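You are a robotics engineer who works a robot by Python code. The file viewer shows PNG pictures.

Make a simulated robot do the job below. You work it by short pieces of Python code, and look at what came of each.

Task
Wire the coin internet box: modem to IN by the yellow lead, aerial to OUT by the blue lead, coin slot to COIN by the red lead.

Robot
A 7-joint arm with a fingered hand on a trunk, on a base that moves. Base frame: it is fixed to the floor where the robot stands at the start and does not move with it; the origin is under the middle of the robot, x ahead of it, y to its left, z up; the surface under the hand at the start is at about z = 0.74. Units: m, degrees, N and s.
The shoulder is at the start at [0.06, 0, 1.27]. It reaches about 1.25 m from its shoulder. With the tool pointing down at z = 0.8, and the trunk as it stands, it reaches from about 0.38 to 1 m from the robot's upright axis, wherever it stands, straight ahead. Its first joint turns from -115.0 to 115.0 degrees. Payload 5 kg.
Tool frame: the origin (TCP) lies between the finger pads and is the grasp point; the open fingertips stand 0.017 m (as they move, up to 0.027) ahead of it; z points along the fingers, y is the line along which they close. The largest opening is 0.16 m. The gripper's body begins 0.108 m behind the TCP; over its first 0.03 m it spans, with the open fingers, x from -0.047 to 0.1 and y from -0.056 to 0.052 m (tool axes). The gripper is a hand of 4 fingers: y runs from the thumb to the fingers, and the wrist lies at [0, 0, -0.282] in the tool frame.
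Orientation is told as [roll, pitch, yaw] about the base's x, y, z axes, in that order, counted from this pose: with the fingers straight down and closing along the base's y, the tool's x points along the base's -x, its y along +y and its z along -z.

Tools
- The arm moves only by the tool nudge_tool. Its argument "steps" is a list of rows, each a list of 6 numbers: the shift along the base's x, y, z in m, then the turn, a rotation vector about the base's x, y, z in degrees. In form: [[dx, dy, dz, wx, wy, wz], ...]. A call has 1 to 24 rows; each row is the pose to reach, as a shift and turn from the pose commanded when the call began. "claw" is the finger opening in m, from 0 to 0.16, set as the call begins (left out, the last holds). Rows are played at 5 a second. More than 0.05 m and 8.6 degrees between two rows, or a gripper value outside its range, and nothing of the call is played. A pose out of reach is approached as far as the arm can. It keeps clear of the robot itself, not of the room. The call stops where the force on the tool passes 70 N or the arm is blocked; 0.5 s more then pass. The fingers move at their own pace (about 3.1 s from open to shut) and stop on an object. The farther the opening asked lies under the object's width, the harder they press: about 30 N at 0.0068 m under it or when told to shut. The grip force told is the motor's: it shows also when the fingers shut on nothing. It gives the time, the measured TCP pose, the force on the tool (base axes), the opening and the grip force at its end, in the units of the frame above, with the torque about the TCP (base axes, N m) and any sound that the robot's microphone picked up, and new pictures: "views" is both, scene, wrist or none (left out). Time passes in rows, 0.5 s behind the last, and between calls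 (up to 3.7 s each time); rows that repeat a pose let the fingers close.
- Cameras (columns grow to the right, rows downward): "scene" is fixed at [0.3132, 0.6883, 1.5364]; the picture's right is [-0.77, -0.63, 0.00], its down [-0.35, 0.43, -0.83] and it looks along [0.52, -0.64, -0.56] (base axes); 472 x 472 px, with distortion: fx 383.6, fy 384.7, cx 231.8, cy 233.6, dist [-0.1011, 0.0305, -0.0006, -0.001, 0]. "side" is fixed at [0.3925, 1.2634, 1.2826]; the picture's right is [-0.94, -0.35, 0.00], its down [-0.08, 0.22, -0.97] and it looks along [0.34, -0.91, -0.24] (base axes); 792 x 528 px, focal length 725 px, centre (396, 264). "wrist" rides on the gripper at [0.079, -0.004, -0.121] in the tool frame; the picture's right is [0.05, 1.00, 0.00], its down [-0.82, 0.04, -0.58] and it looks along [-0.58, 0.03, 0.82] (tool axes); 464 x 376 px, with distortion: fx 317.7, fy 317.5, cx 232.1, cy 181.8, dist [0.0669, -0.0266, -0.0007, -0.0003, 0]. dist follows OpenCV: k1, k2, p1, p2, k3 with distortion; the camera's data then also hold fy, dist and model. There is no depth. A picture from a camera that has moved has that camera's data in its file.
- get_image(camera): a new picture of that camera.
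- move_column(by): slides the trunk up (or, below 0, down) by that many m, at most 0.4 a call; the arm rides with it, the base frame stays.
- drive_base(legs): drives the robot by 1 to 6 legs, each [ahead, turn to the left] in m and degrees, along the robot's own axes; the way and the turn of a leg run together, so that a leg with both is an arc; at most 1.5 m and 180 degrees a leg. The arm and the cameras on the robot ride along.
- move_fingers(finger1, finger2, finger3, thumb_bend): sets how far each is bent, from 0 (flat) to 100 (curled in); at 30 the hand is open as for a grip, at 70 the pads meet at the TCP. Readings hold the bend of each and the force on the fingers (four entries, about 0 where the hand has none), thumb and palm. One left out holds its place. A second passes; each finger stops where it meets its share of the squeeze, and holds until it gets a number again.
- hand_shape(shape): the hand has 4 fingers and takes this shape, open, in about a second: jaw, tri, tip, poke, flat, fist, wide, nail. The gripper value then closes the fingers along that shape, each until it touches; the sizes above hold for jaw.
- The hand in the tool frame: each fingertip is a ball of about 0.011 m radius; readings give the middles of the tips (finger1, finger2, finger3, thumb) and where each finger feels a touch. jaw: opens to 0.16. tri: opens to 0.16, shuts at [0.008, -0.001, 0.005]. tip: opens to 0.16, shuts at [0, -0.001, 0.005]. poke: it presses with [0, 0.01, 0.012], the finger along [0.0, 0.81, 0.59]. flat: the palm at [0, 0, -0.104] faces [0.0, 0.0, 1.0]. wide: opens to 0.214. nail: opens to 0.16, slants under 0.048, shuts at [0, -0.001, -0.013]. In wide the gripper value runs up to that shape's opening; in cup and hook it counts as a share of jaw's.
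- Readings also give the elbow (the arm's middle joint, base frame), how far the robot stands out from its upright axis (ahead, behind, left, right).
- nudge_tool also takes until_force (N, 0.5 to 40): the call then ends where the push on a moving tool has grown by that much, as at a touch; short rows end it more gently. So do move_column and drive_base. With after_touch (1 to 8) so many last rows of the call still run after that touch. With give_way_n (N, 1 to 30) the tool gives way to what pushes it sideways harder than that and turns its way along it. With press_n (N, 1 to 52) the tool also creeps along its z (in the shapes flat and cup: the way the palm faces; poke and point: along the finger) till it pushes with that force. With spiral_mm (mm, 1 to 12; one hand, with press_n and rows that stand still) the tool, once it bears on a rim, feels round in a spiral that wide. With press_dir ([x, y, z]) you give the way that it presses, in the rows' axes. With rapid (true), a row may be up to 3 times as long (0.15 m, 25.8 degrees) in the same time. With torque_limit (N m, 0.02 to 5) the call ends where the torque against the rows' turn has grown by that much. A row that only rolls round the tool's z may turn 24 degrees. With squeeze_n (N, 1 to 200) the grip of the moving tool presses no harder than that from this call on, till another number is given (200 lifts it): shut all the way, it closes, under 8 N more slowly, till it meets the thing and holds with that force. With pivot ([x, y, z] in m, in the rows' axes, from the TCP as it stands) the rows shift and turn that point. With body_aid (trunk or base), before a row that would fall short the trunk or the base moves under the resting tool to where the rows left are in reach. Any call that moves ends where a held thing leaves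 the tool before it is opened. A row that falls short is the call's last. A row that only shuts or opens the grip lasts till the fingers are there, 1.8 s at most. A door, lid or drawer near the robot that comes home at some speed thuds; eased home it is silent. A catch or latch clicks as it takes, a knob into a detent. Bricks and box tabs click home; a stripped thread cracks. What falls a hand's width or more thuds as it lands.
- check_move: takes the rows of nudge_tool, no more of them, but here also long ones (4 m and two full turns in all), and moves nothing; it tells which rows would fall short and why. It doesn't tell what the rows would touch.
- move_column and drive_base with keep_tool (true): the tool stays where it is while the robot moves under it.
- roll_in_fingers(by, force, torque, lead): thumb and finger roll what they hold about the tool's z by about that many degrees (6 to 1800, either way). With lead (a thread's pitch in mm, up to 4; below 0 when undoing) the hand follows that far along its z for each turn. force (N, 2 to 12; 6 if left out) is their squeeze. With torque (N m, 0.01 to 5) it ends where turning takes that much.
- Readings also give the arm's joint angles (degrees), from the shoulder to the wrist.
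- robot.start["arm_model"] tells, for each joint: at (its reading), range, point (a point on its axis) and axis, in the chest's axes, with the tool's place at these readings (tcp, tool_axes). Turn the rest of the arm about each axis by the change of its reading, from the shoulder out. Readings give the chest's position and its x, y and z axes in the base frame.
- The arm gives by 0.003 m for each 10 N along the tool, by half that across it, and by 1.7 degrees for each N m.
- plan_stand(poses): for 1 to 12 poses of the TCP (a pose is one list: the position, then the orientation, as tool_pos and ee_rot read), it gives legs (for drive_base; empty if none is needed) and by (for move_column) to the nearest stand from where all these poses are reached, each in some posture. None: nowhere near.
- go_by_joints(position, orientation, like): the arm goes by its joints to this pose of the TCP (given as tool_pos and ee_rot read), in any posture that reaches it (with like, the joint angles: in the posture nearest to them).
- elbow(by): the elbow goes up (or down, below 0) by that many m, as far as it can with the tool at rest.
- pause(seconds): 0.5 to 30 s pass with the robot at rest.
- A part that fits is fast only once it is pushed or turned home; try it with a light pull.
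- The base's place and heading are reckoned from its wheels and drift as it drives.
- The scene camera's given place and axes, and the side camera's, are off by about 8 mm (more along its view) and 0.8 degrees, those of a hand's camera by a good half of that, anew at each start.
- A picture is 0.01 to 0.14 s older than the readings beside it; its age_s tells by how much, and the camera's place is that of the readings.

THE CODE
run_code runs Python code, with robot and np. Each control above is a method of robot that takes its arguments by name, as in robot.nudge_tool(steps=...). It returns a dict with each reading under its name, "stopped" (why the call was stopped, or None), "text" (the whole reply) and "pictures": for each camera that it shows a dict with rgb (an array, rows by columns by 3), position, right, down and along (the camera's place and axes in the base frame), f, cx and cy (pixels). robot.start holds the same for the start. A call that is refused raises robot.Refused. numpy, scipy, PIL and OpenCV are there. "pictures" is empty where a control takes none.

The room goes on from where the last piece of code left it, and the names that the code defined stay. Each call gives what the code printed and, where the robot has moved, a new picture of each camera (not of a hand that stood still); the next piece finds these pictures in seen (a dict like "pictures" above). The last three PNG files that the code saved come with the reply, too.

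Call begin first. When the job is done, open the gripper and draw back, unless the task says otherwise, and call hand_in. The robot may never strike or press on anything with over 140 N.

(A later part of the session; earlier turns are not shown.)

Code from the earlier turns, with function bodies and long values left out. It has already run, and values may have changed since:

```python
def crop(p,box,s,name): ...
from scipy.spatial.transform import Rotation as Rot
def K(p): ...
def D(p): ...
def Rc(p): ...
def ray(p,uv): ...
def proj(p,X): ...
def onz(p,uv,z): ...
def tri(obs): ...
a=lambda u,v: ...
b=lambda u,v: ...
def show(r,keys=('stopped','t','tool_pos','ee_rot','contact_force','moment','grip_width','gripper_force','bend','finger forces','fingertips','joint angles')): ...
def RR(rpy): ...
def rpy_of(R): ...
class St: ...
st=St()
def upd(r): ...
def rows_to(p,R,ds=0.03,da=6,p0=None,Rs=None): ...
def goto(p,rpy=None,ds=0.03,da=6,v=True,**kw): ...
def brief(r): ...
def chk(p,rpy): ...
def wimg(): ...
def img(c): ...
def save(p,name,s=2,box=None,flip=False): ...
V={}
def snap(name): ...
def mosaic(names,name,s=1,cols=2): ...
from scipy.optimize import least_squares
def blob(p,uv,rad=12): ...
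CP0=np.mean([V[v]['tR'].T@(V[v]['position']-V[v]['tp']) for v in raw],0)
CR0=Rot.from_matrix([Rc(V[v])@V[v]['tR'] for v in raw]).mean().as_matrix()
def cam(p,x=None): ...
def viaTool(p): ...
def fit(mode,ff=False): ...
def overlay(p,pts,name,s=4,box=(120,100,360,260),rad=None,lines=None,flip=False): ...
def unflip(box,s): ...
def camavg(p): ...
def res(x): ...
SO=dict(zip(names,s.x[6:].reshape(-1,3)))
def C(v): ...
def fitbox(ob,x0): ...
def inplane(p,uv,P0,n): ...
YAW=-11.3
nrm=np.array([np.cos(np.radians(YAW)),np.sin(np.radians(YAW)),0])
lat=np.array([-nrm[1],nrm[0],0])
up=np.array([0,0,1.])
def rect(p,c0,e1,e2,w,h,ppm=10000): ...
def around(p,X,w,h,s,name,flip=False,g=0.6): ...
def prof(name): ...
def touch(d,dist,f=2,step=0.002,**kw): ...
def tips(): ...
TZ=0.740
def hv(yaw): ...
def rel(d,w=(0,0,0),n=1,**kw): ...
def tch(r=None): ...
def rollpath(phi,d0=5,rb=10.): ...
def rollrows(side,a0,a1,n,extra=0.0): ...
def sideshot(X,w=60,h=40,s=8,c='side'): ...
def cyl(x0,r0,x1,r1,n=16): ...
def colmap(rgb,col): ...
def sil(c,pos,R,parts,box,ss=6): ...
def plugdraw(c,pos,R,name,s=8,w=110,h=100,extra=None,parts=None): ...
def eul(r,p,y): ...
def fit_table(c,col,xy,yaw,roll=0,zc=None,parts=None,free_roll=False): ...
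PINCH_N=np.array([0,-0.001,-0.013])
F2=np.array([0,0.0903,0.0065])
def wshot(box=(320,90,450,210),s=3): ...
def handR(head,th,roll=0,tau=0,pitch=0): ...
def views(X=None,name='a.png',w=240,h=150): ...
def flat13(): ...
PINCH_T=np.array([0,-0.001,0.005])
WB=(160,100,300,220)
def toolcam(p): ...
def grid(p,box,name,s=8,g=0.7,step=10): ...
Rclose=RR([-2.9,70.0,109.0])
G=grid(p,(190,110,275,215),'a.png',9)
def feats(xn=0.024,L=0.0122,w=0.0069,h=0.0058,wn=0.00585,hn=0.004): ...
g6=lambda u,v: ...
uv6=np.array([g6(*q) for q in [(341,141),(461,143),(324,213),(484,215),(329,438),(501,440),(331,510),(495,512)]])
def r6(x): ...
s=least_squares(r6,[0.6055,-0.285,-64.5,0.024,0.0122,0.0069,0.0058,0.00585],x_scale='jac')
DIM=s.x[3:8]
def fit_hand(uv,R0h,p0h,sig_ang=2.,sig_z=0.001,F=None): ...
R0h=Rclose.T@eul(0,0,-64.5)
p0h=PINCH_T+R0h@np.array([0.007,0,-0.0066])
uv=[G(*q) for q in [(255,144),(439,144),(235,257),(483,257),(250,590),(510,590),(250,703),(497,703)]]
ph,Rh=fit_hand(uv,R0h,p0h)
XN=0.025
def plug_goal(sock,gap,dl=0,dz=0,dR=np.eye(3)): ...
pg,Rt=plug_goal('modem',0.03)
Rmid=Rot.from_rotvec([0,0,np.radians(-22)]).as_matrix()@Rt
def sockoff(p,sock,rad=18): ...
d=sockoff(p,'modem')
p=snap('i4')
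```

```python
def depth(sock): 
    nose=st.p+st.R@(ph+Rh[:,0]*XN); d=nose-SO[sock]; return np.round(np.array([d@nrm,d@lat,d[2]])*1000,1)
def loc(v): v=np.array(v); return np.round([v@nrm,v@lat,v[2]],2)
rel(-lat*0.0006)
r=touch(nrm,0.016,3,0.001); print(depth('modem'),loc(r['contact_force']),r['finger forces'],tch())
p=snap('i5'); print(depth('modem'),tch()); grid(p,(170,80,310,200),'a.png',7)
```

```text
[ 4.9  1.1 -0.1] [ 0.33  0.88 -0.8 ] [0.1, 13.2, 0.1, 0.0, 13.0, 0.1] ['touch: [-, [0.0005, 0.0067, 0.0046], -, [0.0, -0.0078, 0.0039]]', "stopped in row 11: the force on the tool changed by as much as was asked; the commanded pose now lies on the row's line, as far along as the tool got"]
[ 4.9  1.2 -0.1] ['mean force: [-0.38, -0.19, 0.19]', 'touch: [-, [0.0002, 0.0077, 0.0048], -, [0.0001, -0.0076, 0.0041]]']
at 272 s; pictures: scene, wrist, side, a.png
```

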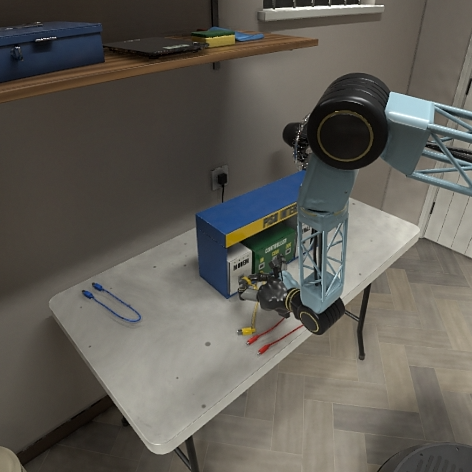

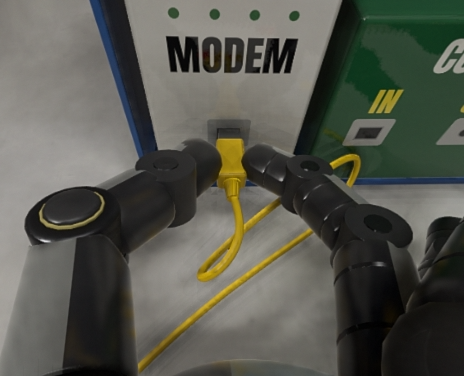

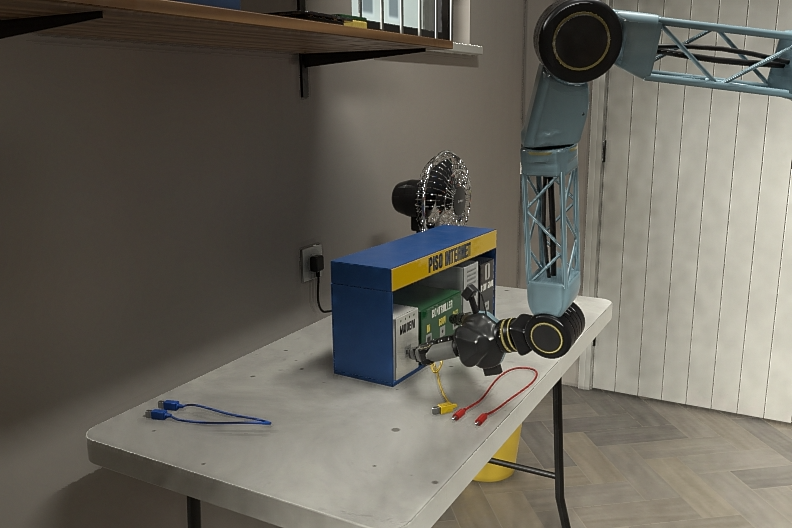

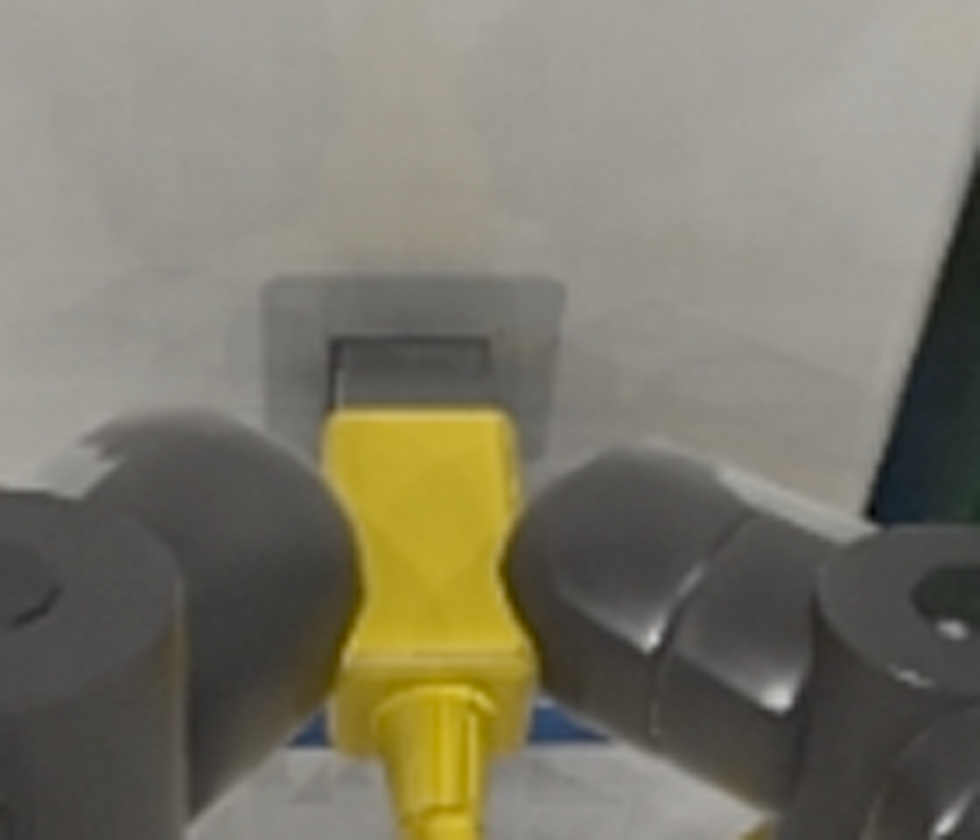

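```python
r=touch(nrm,0.012,10,0.001); print(depth('modem'),loc(r['contact_force']),r['finger forces']); print(r['text'])
p=snap('i6'); print(depth('modem'),tch()); grid(p,(170,80,310,200),'a.png',7)
```

```text
[9.  0.1 1.5] [-2.22 -0.14 -0.3 ] [0.0, 13.8, 0.0, 0.0, 13.7, 0.1]
t: 274.2
tool_pos: [0.8182, 0.0127, 0.8078]
ee_rot: [-1.4, 70.9, 164.2]
contact_force: [-2.2, 0.3, -0.3]
moment: [-0.01, 0.02, 0.01]
grip_width: 0.125
gripper_force: 13.9
shape: fingers
bend: [7.0, 68.0, 7.0, 67.0]
finger forces: [0.0, 13.8, 0.0, 0.0, 13.7, 0.1]
fingertips: [[0.0297, 0.1188, -0.01], [-0.0003, 0.0148, 0.0059], [-0.0301, 0.1182, -0.0097], [-0.0004, -0.0167, 0.0039]]
touch: [-, [0.0, 0.0072, 0.0055], -, [-0.0003, -0.0067, 0.0039]]
joint angles: [-16.7, 75.4, -8.0, 108.9, 25.7, -71.1, 99.7]
elbow: [0.5326, 0.1363, 1.3612]
joints allow a turn about the tool's z of: [140.0, -150.0]
trunk travel left (down, up): [-0.629, 0.361]
robot x, y, heading: [-0.002, -0.0025, -0.0]
stands out: [0.846, 0.31, 0.35, 0.35]
chest position: [0.0004, 0.0002, 1.2749]
chest axes: [[1.0, -0.0002, -0.0001], [0.0002, 1.0, -0.0002], [0.0001, 0.0002, 1.0]]
stopped in row 11: the force on the tool changed by as much as was asked; the commanded pose now lies on the row's line, as far along as the tool got
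[9.  0.1 1.5] ['mean force: [-2.4, 0.34, -0.84]', 'touch: [-, [-0.0004, 0.0069, 0.0054], -, [0.0, -0.0072, 0.0036]]']
at 275 s; pictures: scene, wrist, side, a.png
```

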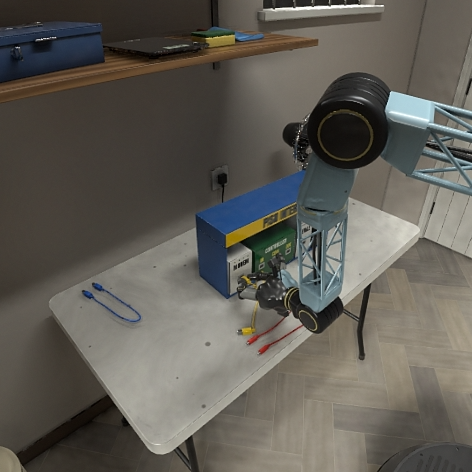

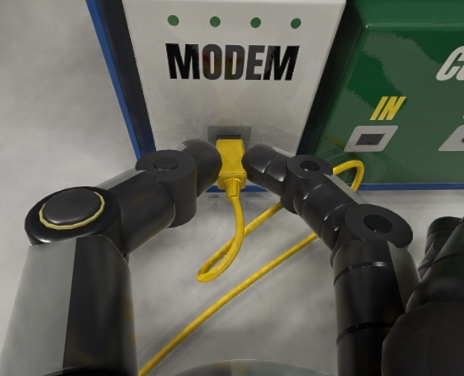

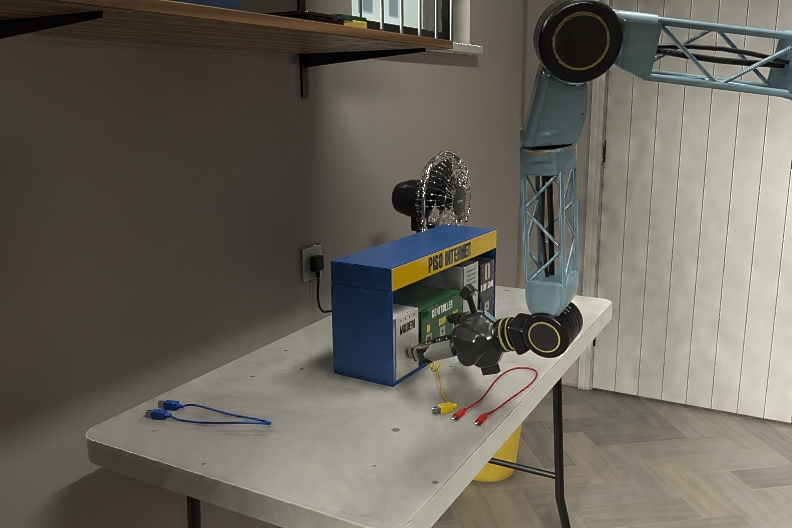

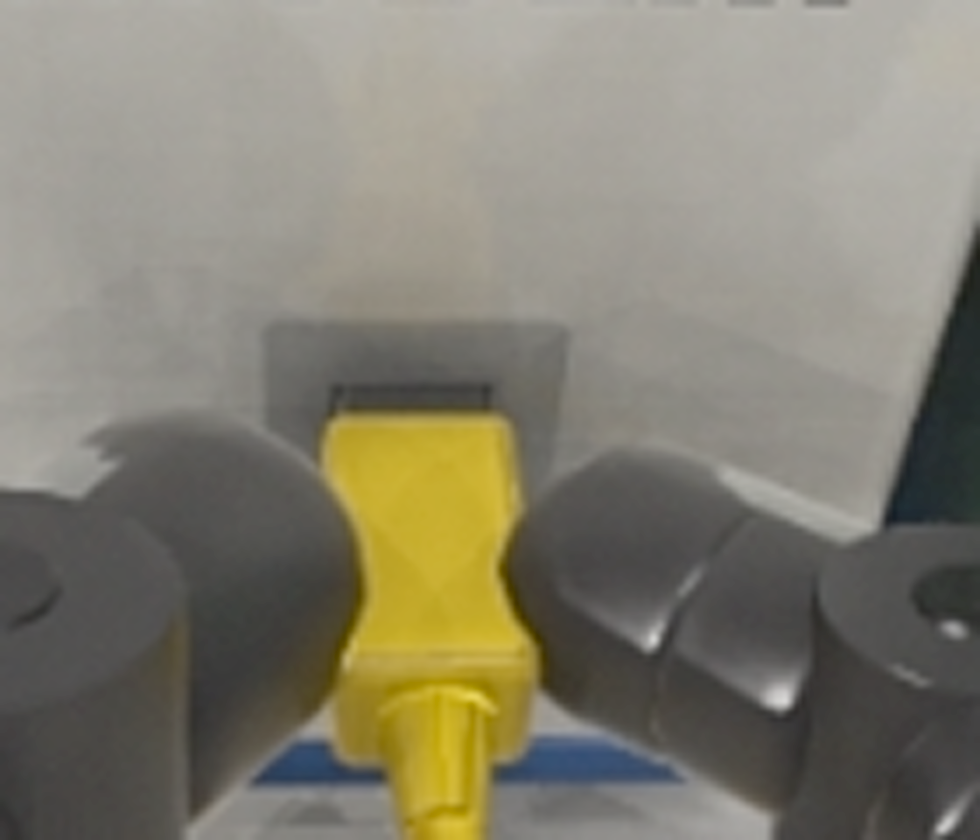

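```python
def boxchk(p,k): 
    c=C(p); uv0=proj(c,SO[k])[0]; uv,ar=blob(p,uv0,18); print(k,'seen-pred px',uv-uv0)
boxchk(V['i4'],'in'); boxchk(V['i6'],'in')
rel([0,0,-0.0007])
r=touch(nrm,0.012,14,0.001); print(depth('modem'),loc(r['contact_force']),r['finger forces']); print(r['text'][-400:])
p=snap('i7'); print(depth('modem'),tch()); grid(p,(170,80,310,200),'a.png',7); boxchk(p,'in')
```

```text
in seen-pred px [ 0.7527 -3.1377]
in seen-pred px [ 0.8489 -3.823 ]
[14.8  1.   1.8] [-14.87  -0.12   0.7 ] [0.0, 16.5, 0.1, 0.1, 16.7, 0.0]
4, 75.5, -8.0, 108.1, 25.5, -70.3, 99.4]
elbow: [0.5397, 0.1322, 1.3588]
joints allow a turn about the tool's z of: [140.0, -150.0]
trunk travel left (down, up): [-0.629, 0.361]
robot x, y, heading: [-0.0021, -0.0025, -0.0]
stands out: [0.852, 0.31, 0.35, 0.35]
chest position: [-0.0006, 0.0006, 1.2739]
chest axes: [[1.0, 0.0002, 0.0006], [-0.0002, 1.0, -0.0003], [-0.0006, 0.0003, 1.0]]
heard: snap
[14.9  1.2  1.8] ['mean force: [-14.4, 2.85, 1.22]', 'touch: [-, [-0.0002, 0.0082, 0.0053], -, [-0.0004, -0.0063, 0.0042]]']
in seen-pred px [ 1.7559 -2.8973]
at 278 s; pictures: scene, wrist, side, a.png
```

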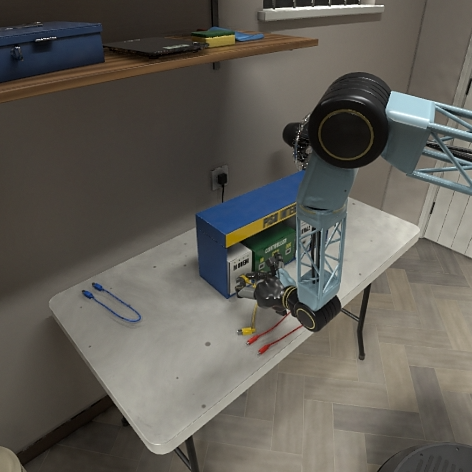

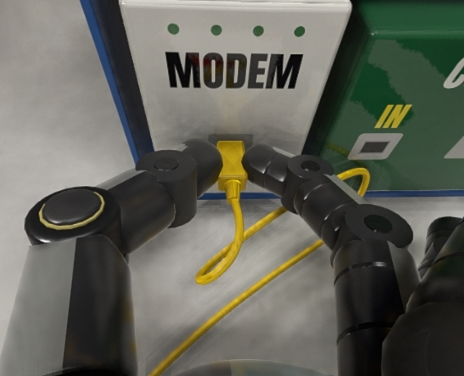

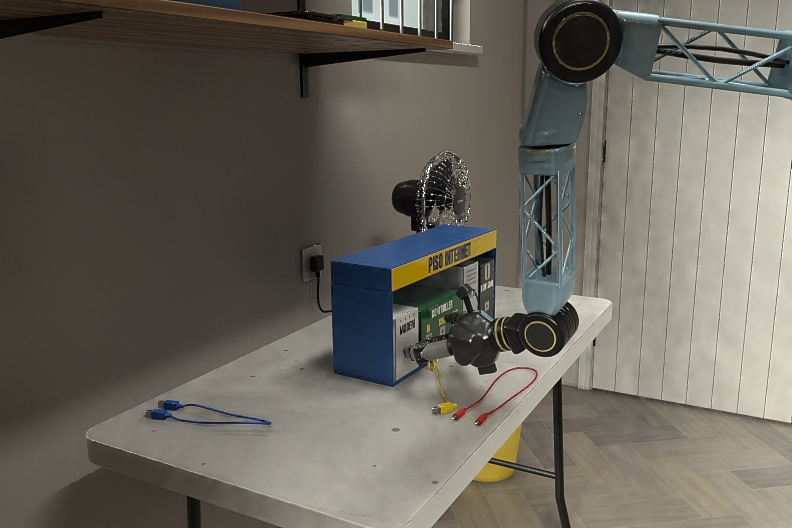

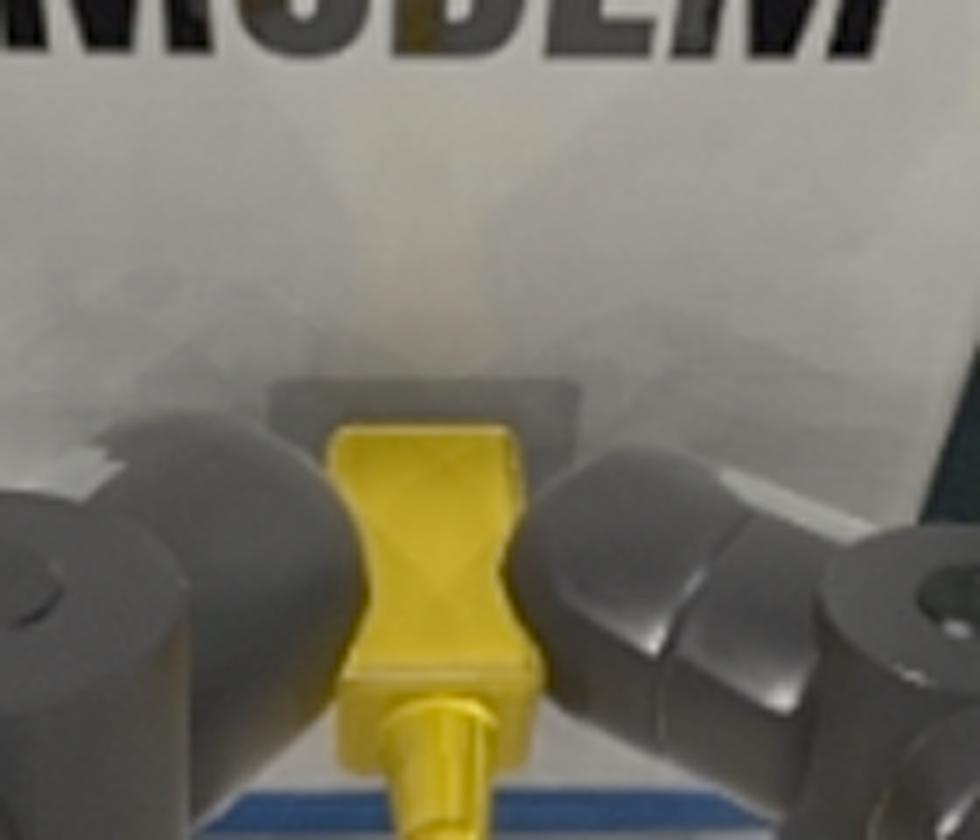

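```python
def tch(r=None):
    r=r or st.r
    return [l[:90] for l in r['text'].split('\n') if l.startswith(('touch','stopped','mean','heard')) or 'felt' in l]
def meanF():
    r=upd(robot.pause(seconds=0.6)); return loc(r['mean force'])
for i in range(8):
    rel(-nrm*0.001); f=meanF(); print(depth('modem'),f,tch())
    if f[0]>2.5: break
p=snap('i8'); grid(p,(170,80,310,200),'a.png',7)
```

```text
[14.8  1.2  1.4] [-14.02  -0.06   1.25] ['mean force: [-13.76, 2.69, 1.25]', 'touch: [-, [0.0, 0.0085, 0.0057], -, [0.0004, -0.0067, 0.004]]']
[14.8  1.2  1.5] [-12.77  -0.82   0.8 ] ['mean force: [-12.68, 1.7, 0.8]', 'touch: [-, [0.001, 0.0077, 0.005], -, [-0.0003, -0.006, 0.0042]]']
[14.6  1.1  1.6] [-10.14  -0.04   0.25] ['mean force: [-9.95, 1.95, 0.25]', 'touch: [-, [-0.0002, 0.0081, 0.0052], -, [0.0, -0.0067, 0.0041]]']
[14.5  1.2  1.6] [-8.11 -0.71  0.11] ['mean force: [-8.09, 0.89, 0.11]', 'touch: [-, [0.0004, 0.0071, 0.0053], -, [0.0004, -0.0068, 0.0034]]']
[14.3  1.   1.6] [-6.4  -0.15 -0.17] ['mean force: [-6.3, 1.11, -0.17]', 'touch: [-, [-0.0001, 0.0068, 0.0054], -, [0.0002, -0.0076, 0.0042]]']
[14.1  1.   0.9] [-4.25  0.02 -0.54] ['mean force: [-4.16, 0.85, -0.54]', 'touch: [-, [0.0004, 0.0072, 0.0048], -, [-0.0005, -0.0084, 0.0046]]']
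[13.8  0.9  0.8] [-1.38 -0.24 -0.63] ['mean force: [-1.4, 0.03, -0.63]', 'touch: [-, [0.0008, 0.0075, 0.0048], -, [0.0004, -0.0081, 0.0043]]']
[12.8  0.4 -0.4] [0.36 1.1  0.1 ] ['mean force: [0.57, 1.01, 0.1]', 'touch: [-, [0.0008, 0.0066, 0.0051], -, [-0.0004, -0.0079, 0.0039]]']
at 286 s; pictures: scene, wrist, side, a.png
```

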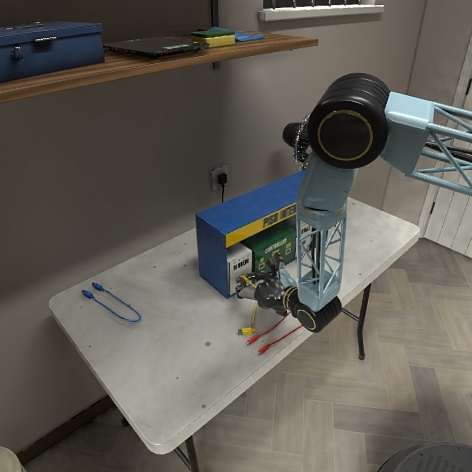

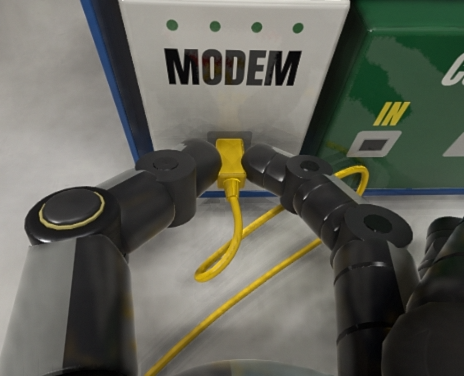

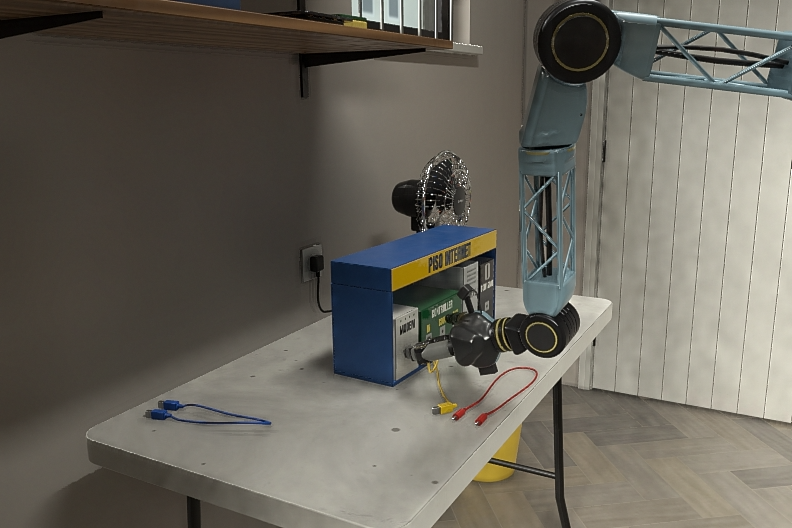

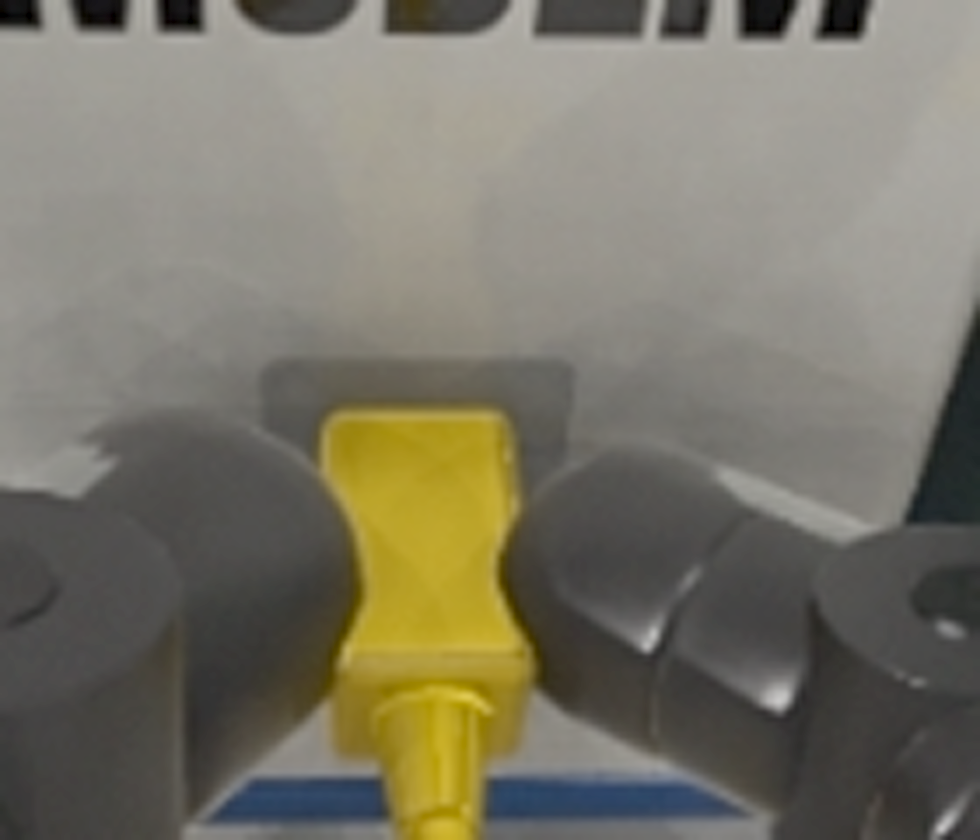

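```python
for i in range(2):
    rel(-nrm*0.0008); f=meanF(); print(depth('modem'),f,tch())
ims=[wshot(WB)]
rel(nrm*0.003,n=2); f=meanF(); print(depth('modem'),f,tch())
r=upd(robot.nudge_tool(steps=[[0]*6]*5,claw=0.03)); show(r); print(tch()); ims.append(wshot(WB))
rel(-nrm*0.02+up*0.04,n=5); ims.append(wshot(WB)); mosaic(ims,'a.png',1,3)
rel(-nrm*0.06+up*0.07,n=5); p=snap('j1'); save(p,'b.png',2)
```

```text
[12.5  0.3 -0.6] [2.98 0.37 0.33] ['mean force: [2.99, -0.22, 0.33]', 'touch: [-, [-0.0002, 0.0069, 0.0053], -, [0.0, -0.0082, 0.0043]]']
[13.2 -0.4  0. ] [4.36 1.25 0.27] ['mean force: [4.52, 0.37, 0.27]', 'touch: [-, [0.0002, 0.007, 0.0054], -, [0.0001, -0.0083, 0.0043]]']
[13.7 -0.4  0.2] [-1.18  1.27  0.27] ['mean force: [-0.91, 1.48, 0.27]', 'touch: [-, [-0.0003, 0.0064, 0.0049], -, [0.0002, -0.0077, 0.0034]]']
stopped: None | t: 291.5 | tool_pos: [0.8233, 0.0115, 0.8068] | ee_rot: [-1.4, 71.0, 164.2] | contact_force: [-0.3, 0.0, 0.2] | moment: [-0.04, -0.03, 0.0] | grip_width: 0.0318 | gripper_force: 0.0 | bend: [1.0, 63.0, 2.0, 61.0] | finger forces: [0.1, 0.0, 0.0, 0.0, 0.2, 0.0] | fingertips: [[0.0305, 0.1253, -0.0151], [-0.0004, 0.0252, 0.0061], [-0.0304, 0.1238, -0.0154], [-0.0008, -0.0301, 0.0039]] | joint angles: [-16.3, 75.5, -7.9, 108.2, 25.4, -70.7, 99.4]
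['mean force: [-0.75, 0.75, 0.19]']
at 295 s; pictures: scene, wrist, side, a.png, b.png
```

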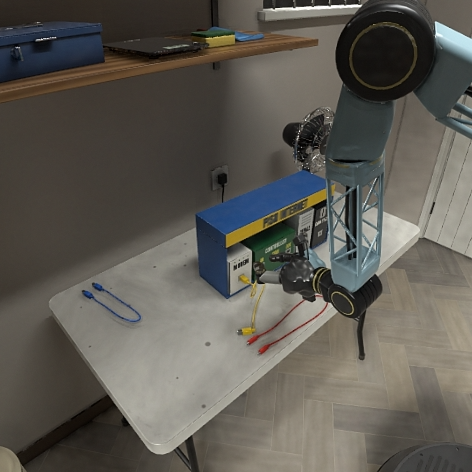

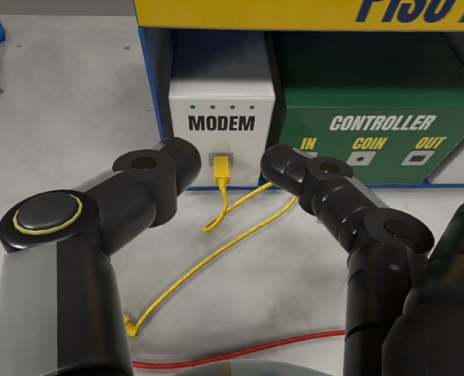

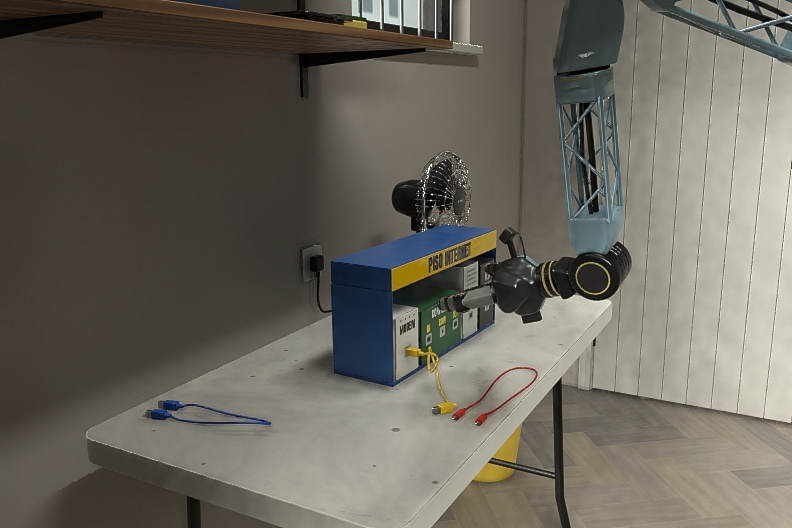

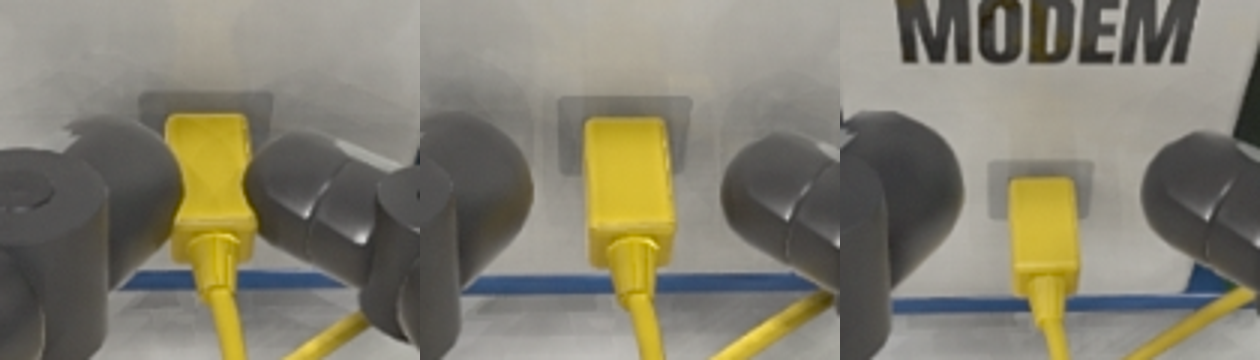

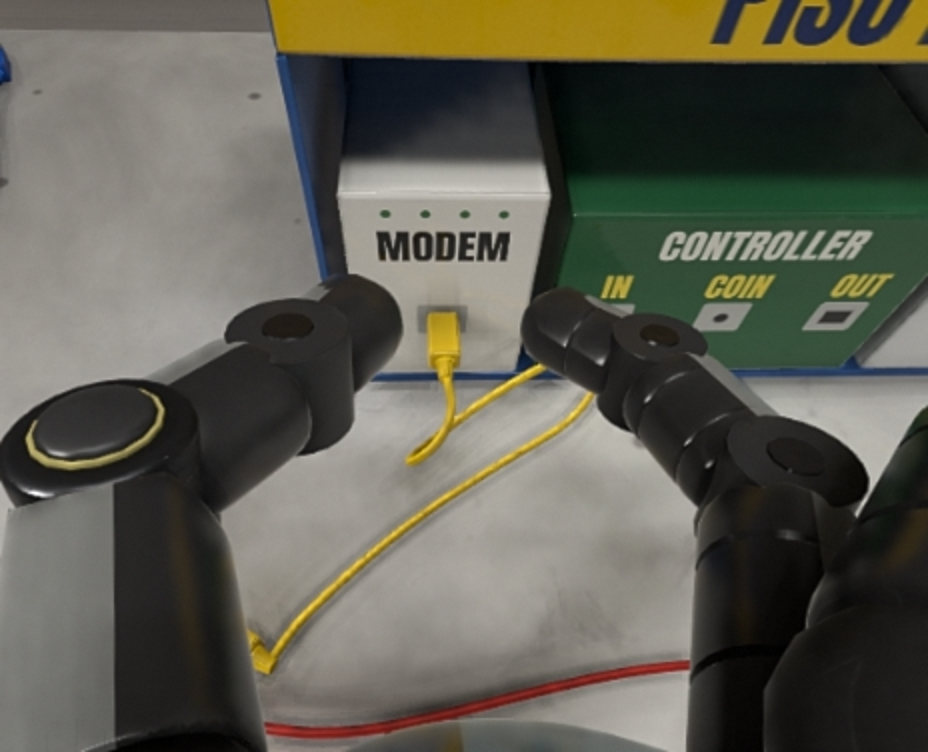

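```python
goto([0.66,0.08,0.93],[0,30,180],v=False)
goto([0.68,0.14,0.88],[0,0,-135])
upd(robot.nudge_tool(steps=[[0]*6]*8,claw=0.10))
p=snap('j2'); save(p,'a.png',2)
pos,R,x,e=fit_table(C(p),'y',[0.735,0.125],45); print(pos,x,e); plugdraw(C(p),pos,R,'b.png')
```

```text
stopped: None | t: 299.1 | tool_pos: [0.6789, 0.1402, 0.88] | ee_rot: [-0.2, -0.2, -135.1] | contact_force: [0.7, -0.7, -0.3] | grip_width: 0.0306 | gripper_force: 0.2 | joint angles: [-6.6, 49.9, 7.8, 106.3, -14.0, 24.9, 69.5] | elbow: [0.4661, 0.0523, 1.5602]
[0.7337 0.1233 0.747 ] [733.6809 123.2976  49.4166] 690.2356567382812
at 303 s; pictures: scene, wrist, side, a.png, b.png
```

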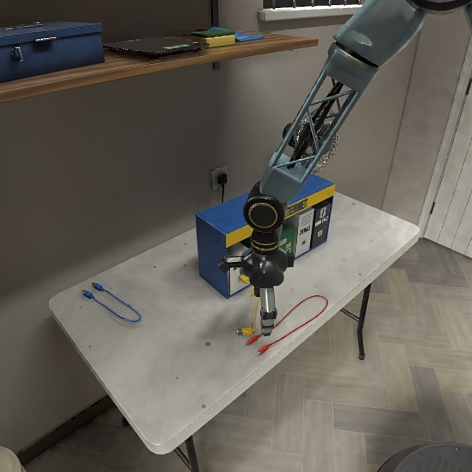

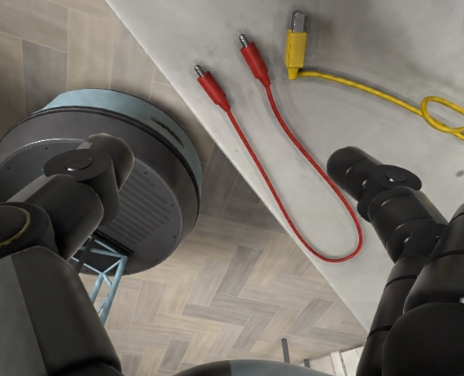

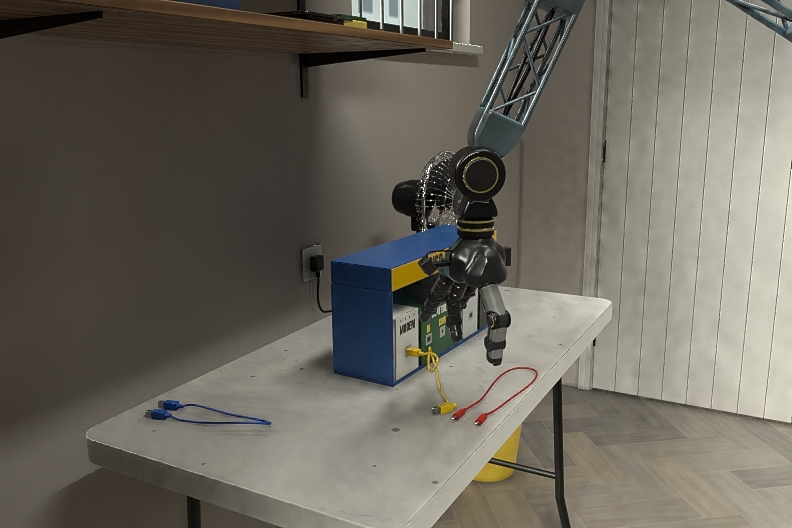

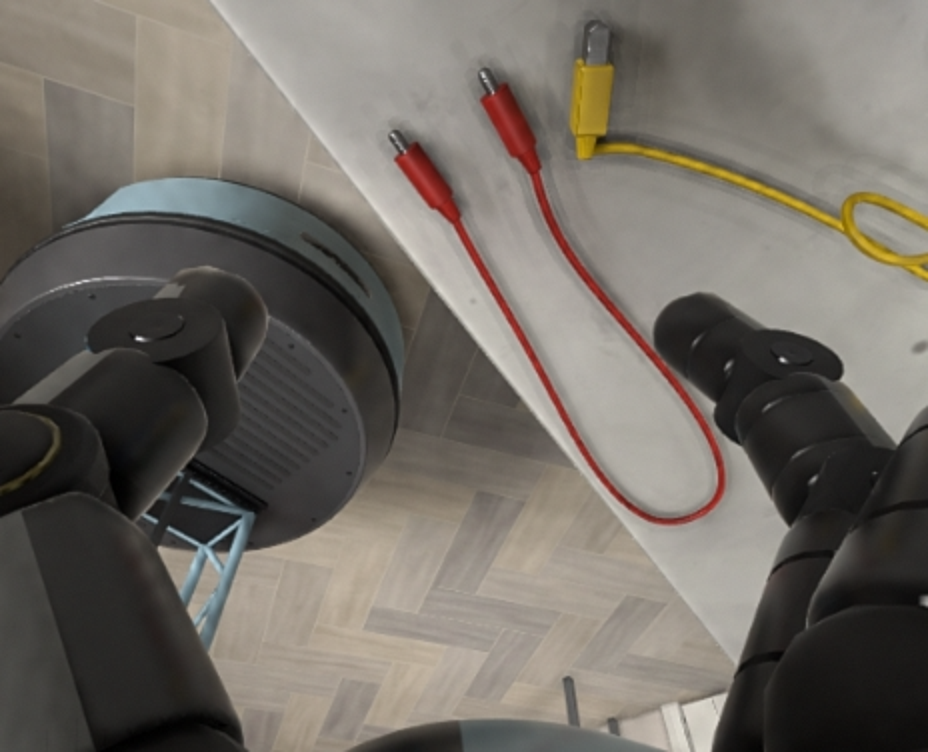

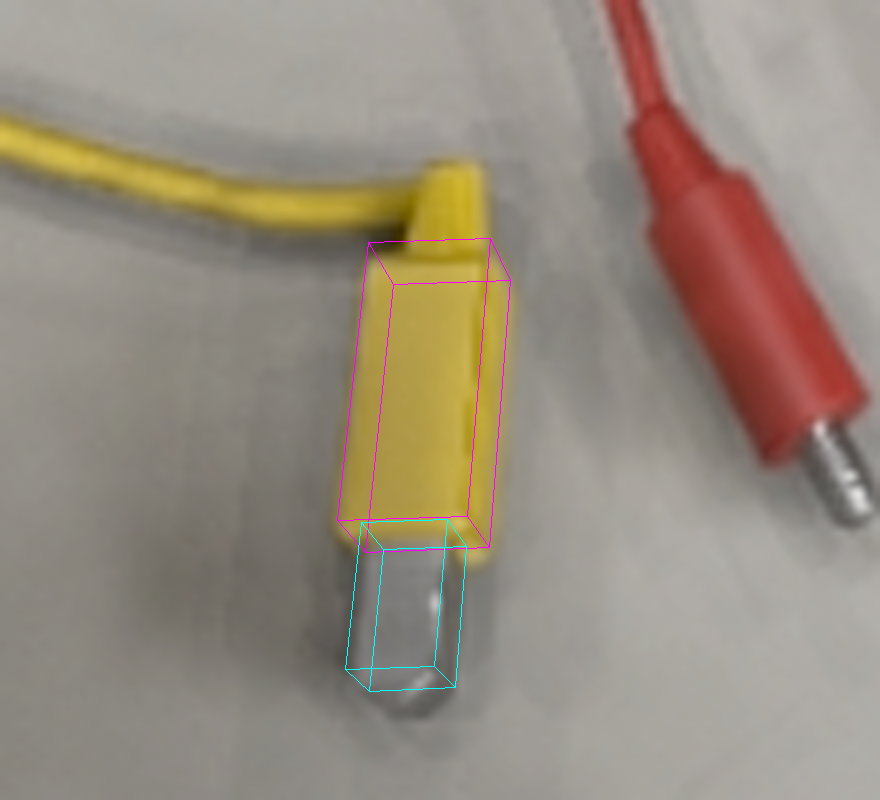

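```python
y2p=pos.copy(); y2p[:2]+=hv(49)[:2]*0.001
upd(robot.nudge_tool(steps=[[0]*6]*6,claw=0.16))
Rd=RR([0,0,-131]); tgt=y2p.copy(); tgt[2]=TZ+0.024
goto(tgt+[0,0,0.012]-Rd@F2,Rd,ds=0.02); p=snap('j3')
pos,R,x,e=fit_table(C(p),'y',y2p[:2],49); print(pos,x,e,tips()[1])
d=pos-tips()[1]; d[2]=-0.005; rel(d,n=2)
r=touch([0,0,-1],0.016,2.5,0.001); print(tips()[1],r['finger forces'],tch())
ims=[wshot()]
for i in range(2):
    r=rel(hv(49)*0.03,n=6,press_n=2.5,press_dir=[0,0,-1]); print(tips()[1],r['finger forces'],r['contact_force']); ims.append(wshot())
rel([0,0,0.04],n=3); mosaic(ims,'a.png',1,3)
```

```text
stopped: None | t: 306.6 | tool_pos: [0.6646, 0.1818, 0.783] | ee_rot: [0.2, -0.2, -130.9] | contact_force: [0.3, -0.2, 0.7] | grip_width: 0.1599 | gripper_force: 0.0 | joint angles: [-13.0, 59.5, 5.0, 102.9, -14.8, 18.2, 70.6] | elbow: [0.5004, 0.1043, 1.4911]
[0.7343 0.1254 0.747 ] [734.2747 125.3518  49.092 ] 603.7874755859375 [0.7341 0.1241 0.7747]
[0.7358 0.1249 0.7645] [0.0, 0.8, 0.0, 0.0, 0.1, 0.0] ['touch: [-, [0.0001, 0.0914, 0.0148], -, -]', 'stopped in row 11: the force on the tool changed by as much as was asked; the commanded po']
[0.7543 0.1478 0.7638] [0.1, 2.6, 0.1, 0.1, 0.1, 0.0] [-0.7, -0.7, 3.1]
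[0.7741 0.17   0.7646] [0.0, 2.4, 0.0, 0.0, 0.0, 0.0] [-0.6, 0.4, 2.3]
at 315 s; pictures: scene, wrist, side, a.png
```

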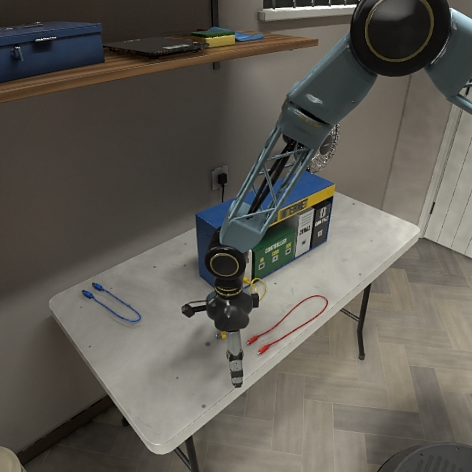

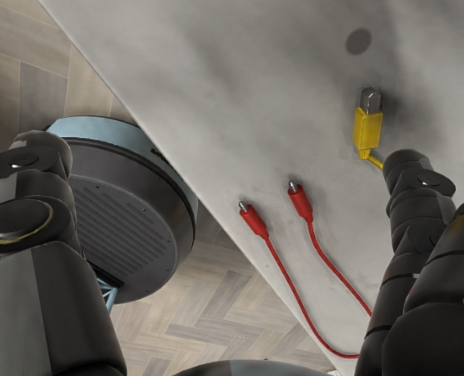

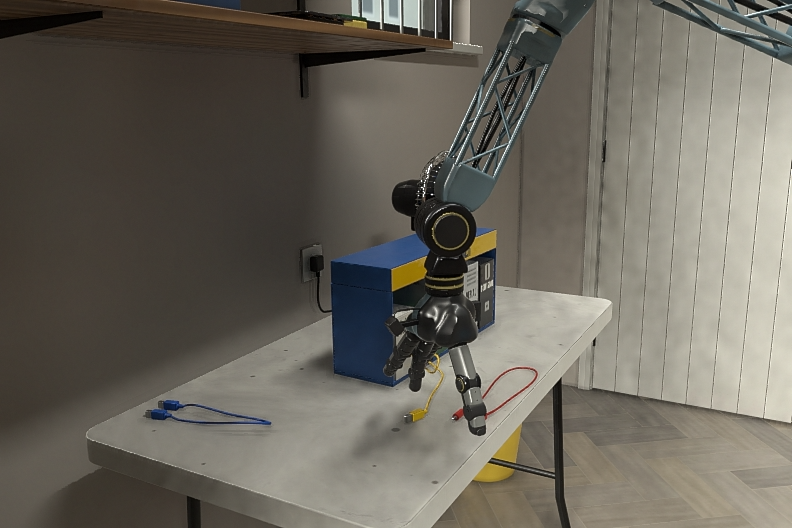

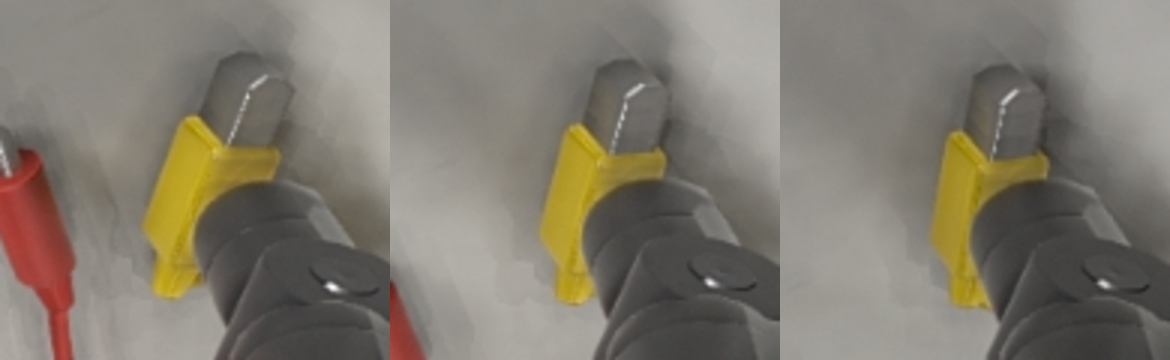

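```python
def nail_hover(xy,head,flip,col,roll=0,parts=None,zc=None,name='a.png'):
    yaw=head+(180 if flip else 0)
    goto([xy[0],xy[1],0.785],[0,0,yaw],ds=0.02,v=False); p=snap('nh')
    pos,R,x,e=fit_table(C(p),col,xy,head,roll=roll,parts=parts,zc=zc); print('fit',pos,x,e); plugdraw(C(p),pos,R,name,parts=[(q,(0,255,0)) for q in parts] if parts else None)
    return pos,x[2]
def nail_grab(pos,head,flip,back=0.003,sq=6):
    Rg=RR([0,0,head+(180 if flip else 0)]); tcp=pos-hv(head)*back-Rg@PINCH_N; tcp[2]=TZ+0.011
    goto(tcp,Rg,ds=0.015,v=False); print(tips())
    r=touch([0,0,-1],0.016,2.5,0.001); print(st.p,r['finger forces'],tch())
    W_=(165,120,305,240); ims=[wshot(W_)]
    r=upd(robot.nudge_tool(steps=[[0]*6]*6,claw=0.0,squeeze_n=sq,press_n=2.5)); print(r['grip_width'],r['finger forces'],tch()); ims.append(wshot(W_))
    r=rel([0,0,0.024],n=4); print(r['stopped'],r['grip_width'],r['finger forces'],tch()); ims.append(wshot(W_)); mosaic(ims,'b.png',1,3)
goto([0.73,0.20,0.85],[0,0,-118],v=False)
upd(robot.hand_shape(shape='nail')); upd(robot.nudge_tool(steps=[[0]*6]*12,claw=0.028))
y2p,y2h=nail_hover([0.774,0.170],62,True,'y')
```

```text
fit [0.7719 0.1667 0.747 ] [771.8956 166.6717  62.3032] 337.34619140625
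at 324 s; pictures: scene, wrist, side, a.png
```

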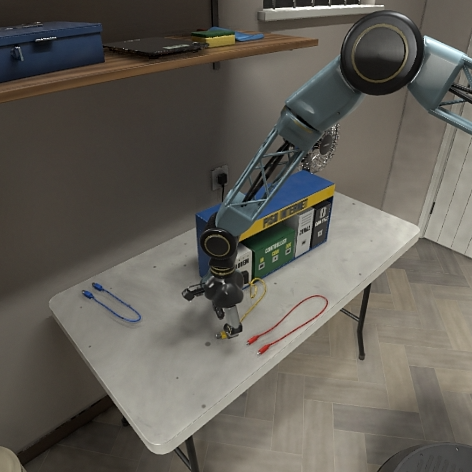

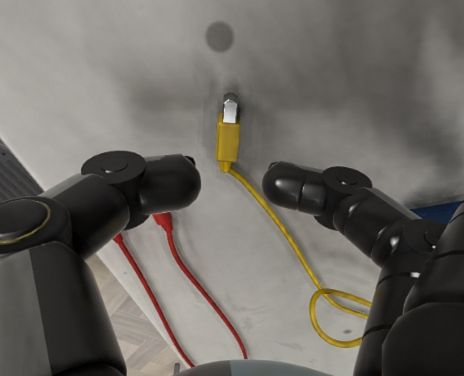

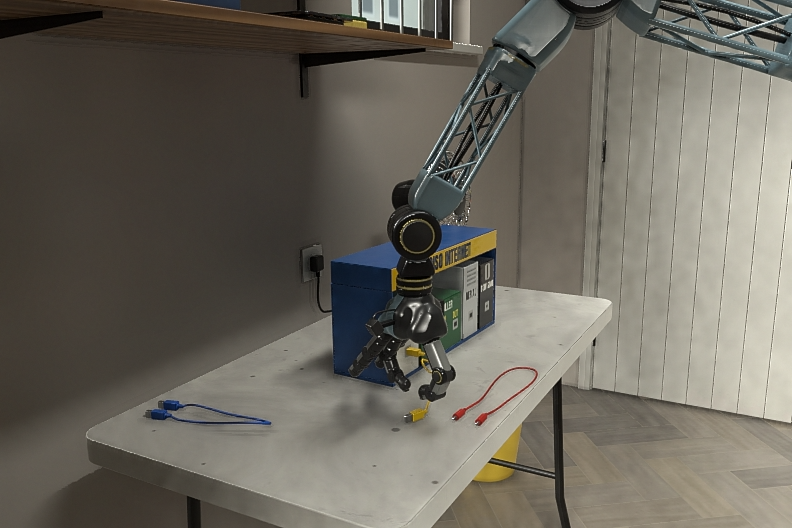

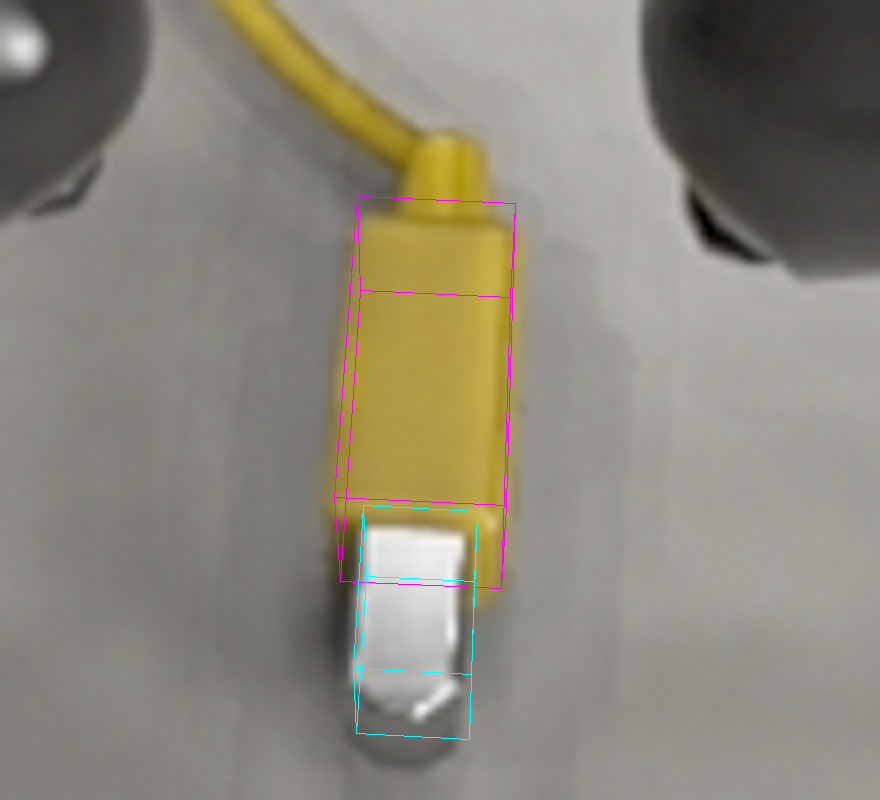

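```python
nail_grab(y2p+hv(y2h)*0.0015,y2h,True)
```

```text
[[0.8965 0.1343 0.7664]
 [0.7931 0.1542 0.7636]
 [0.8667 0.0812 0.7669]
 [0.7485 0.1783 0.764 ]]
[0.772  0.1639 0.7384] [0.0, 0.4, 0.1, 0.1, 0.4, 0.1] ['touch: [-, [0.0012, 0.0177, -0.0008], -, [-0.0006, -0.0272, -0.0011]]', 'stopped in row 15: the force on the tool changed by as much as was asked; the commanded po']
0.0089 [2.9, 4.7, 2.5, 0.1, 4.7, 0.1] ['mean force: [0.94, -0.63, 3.09]', 'touch: [[0.0303, 0.1138, 0.0029], [0.0007, 0.0041, -0.0126], [-0.0299, 0.1134, 0.0032], [-']
None 0.0089 [0.0, 4.7, 0.0, 0.1, 4.6, 0.0] ['touch: [-, [0.0, 0.0042, -0.0123], -, [-0.0006, -0.0094, -0.0131]]']
at 332 s; pictures: scene, wrist, side, b.png
```

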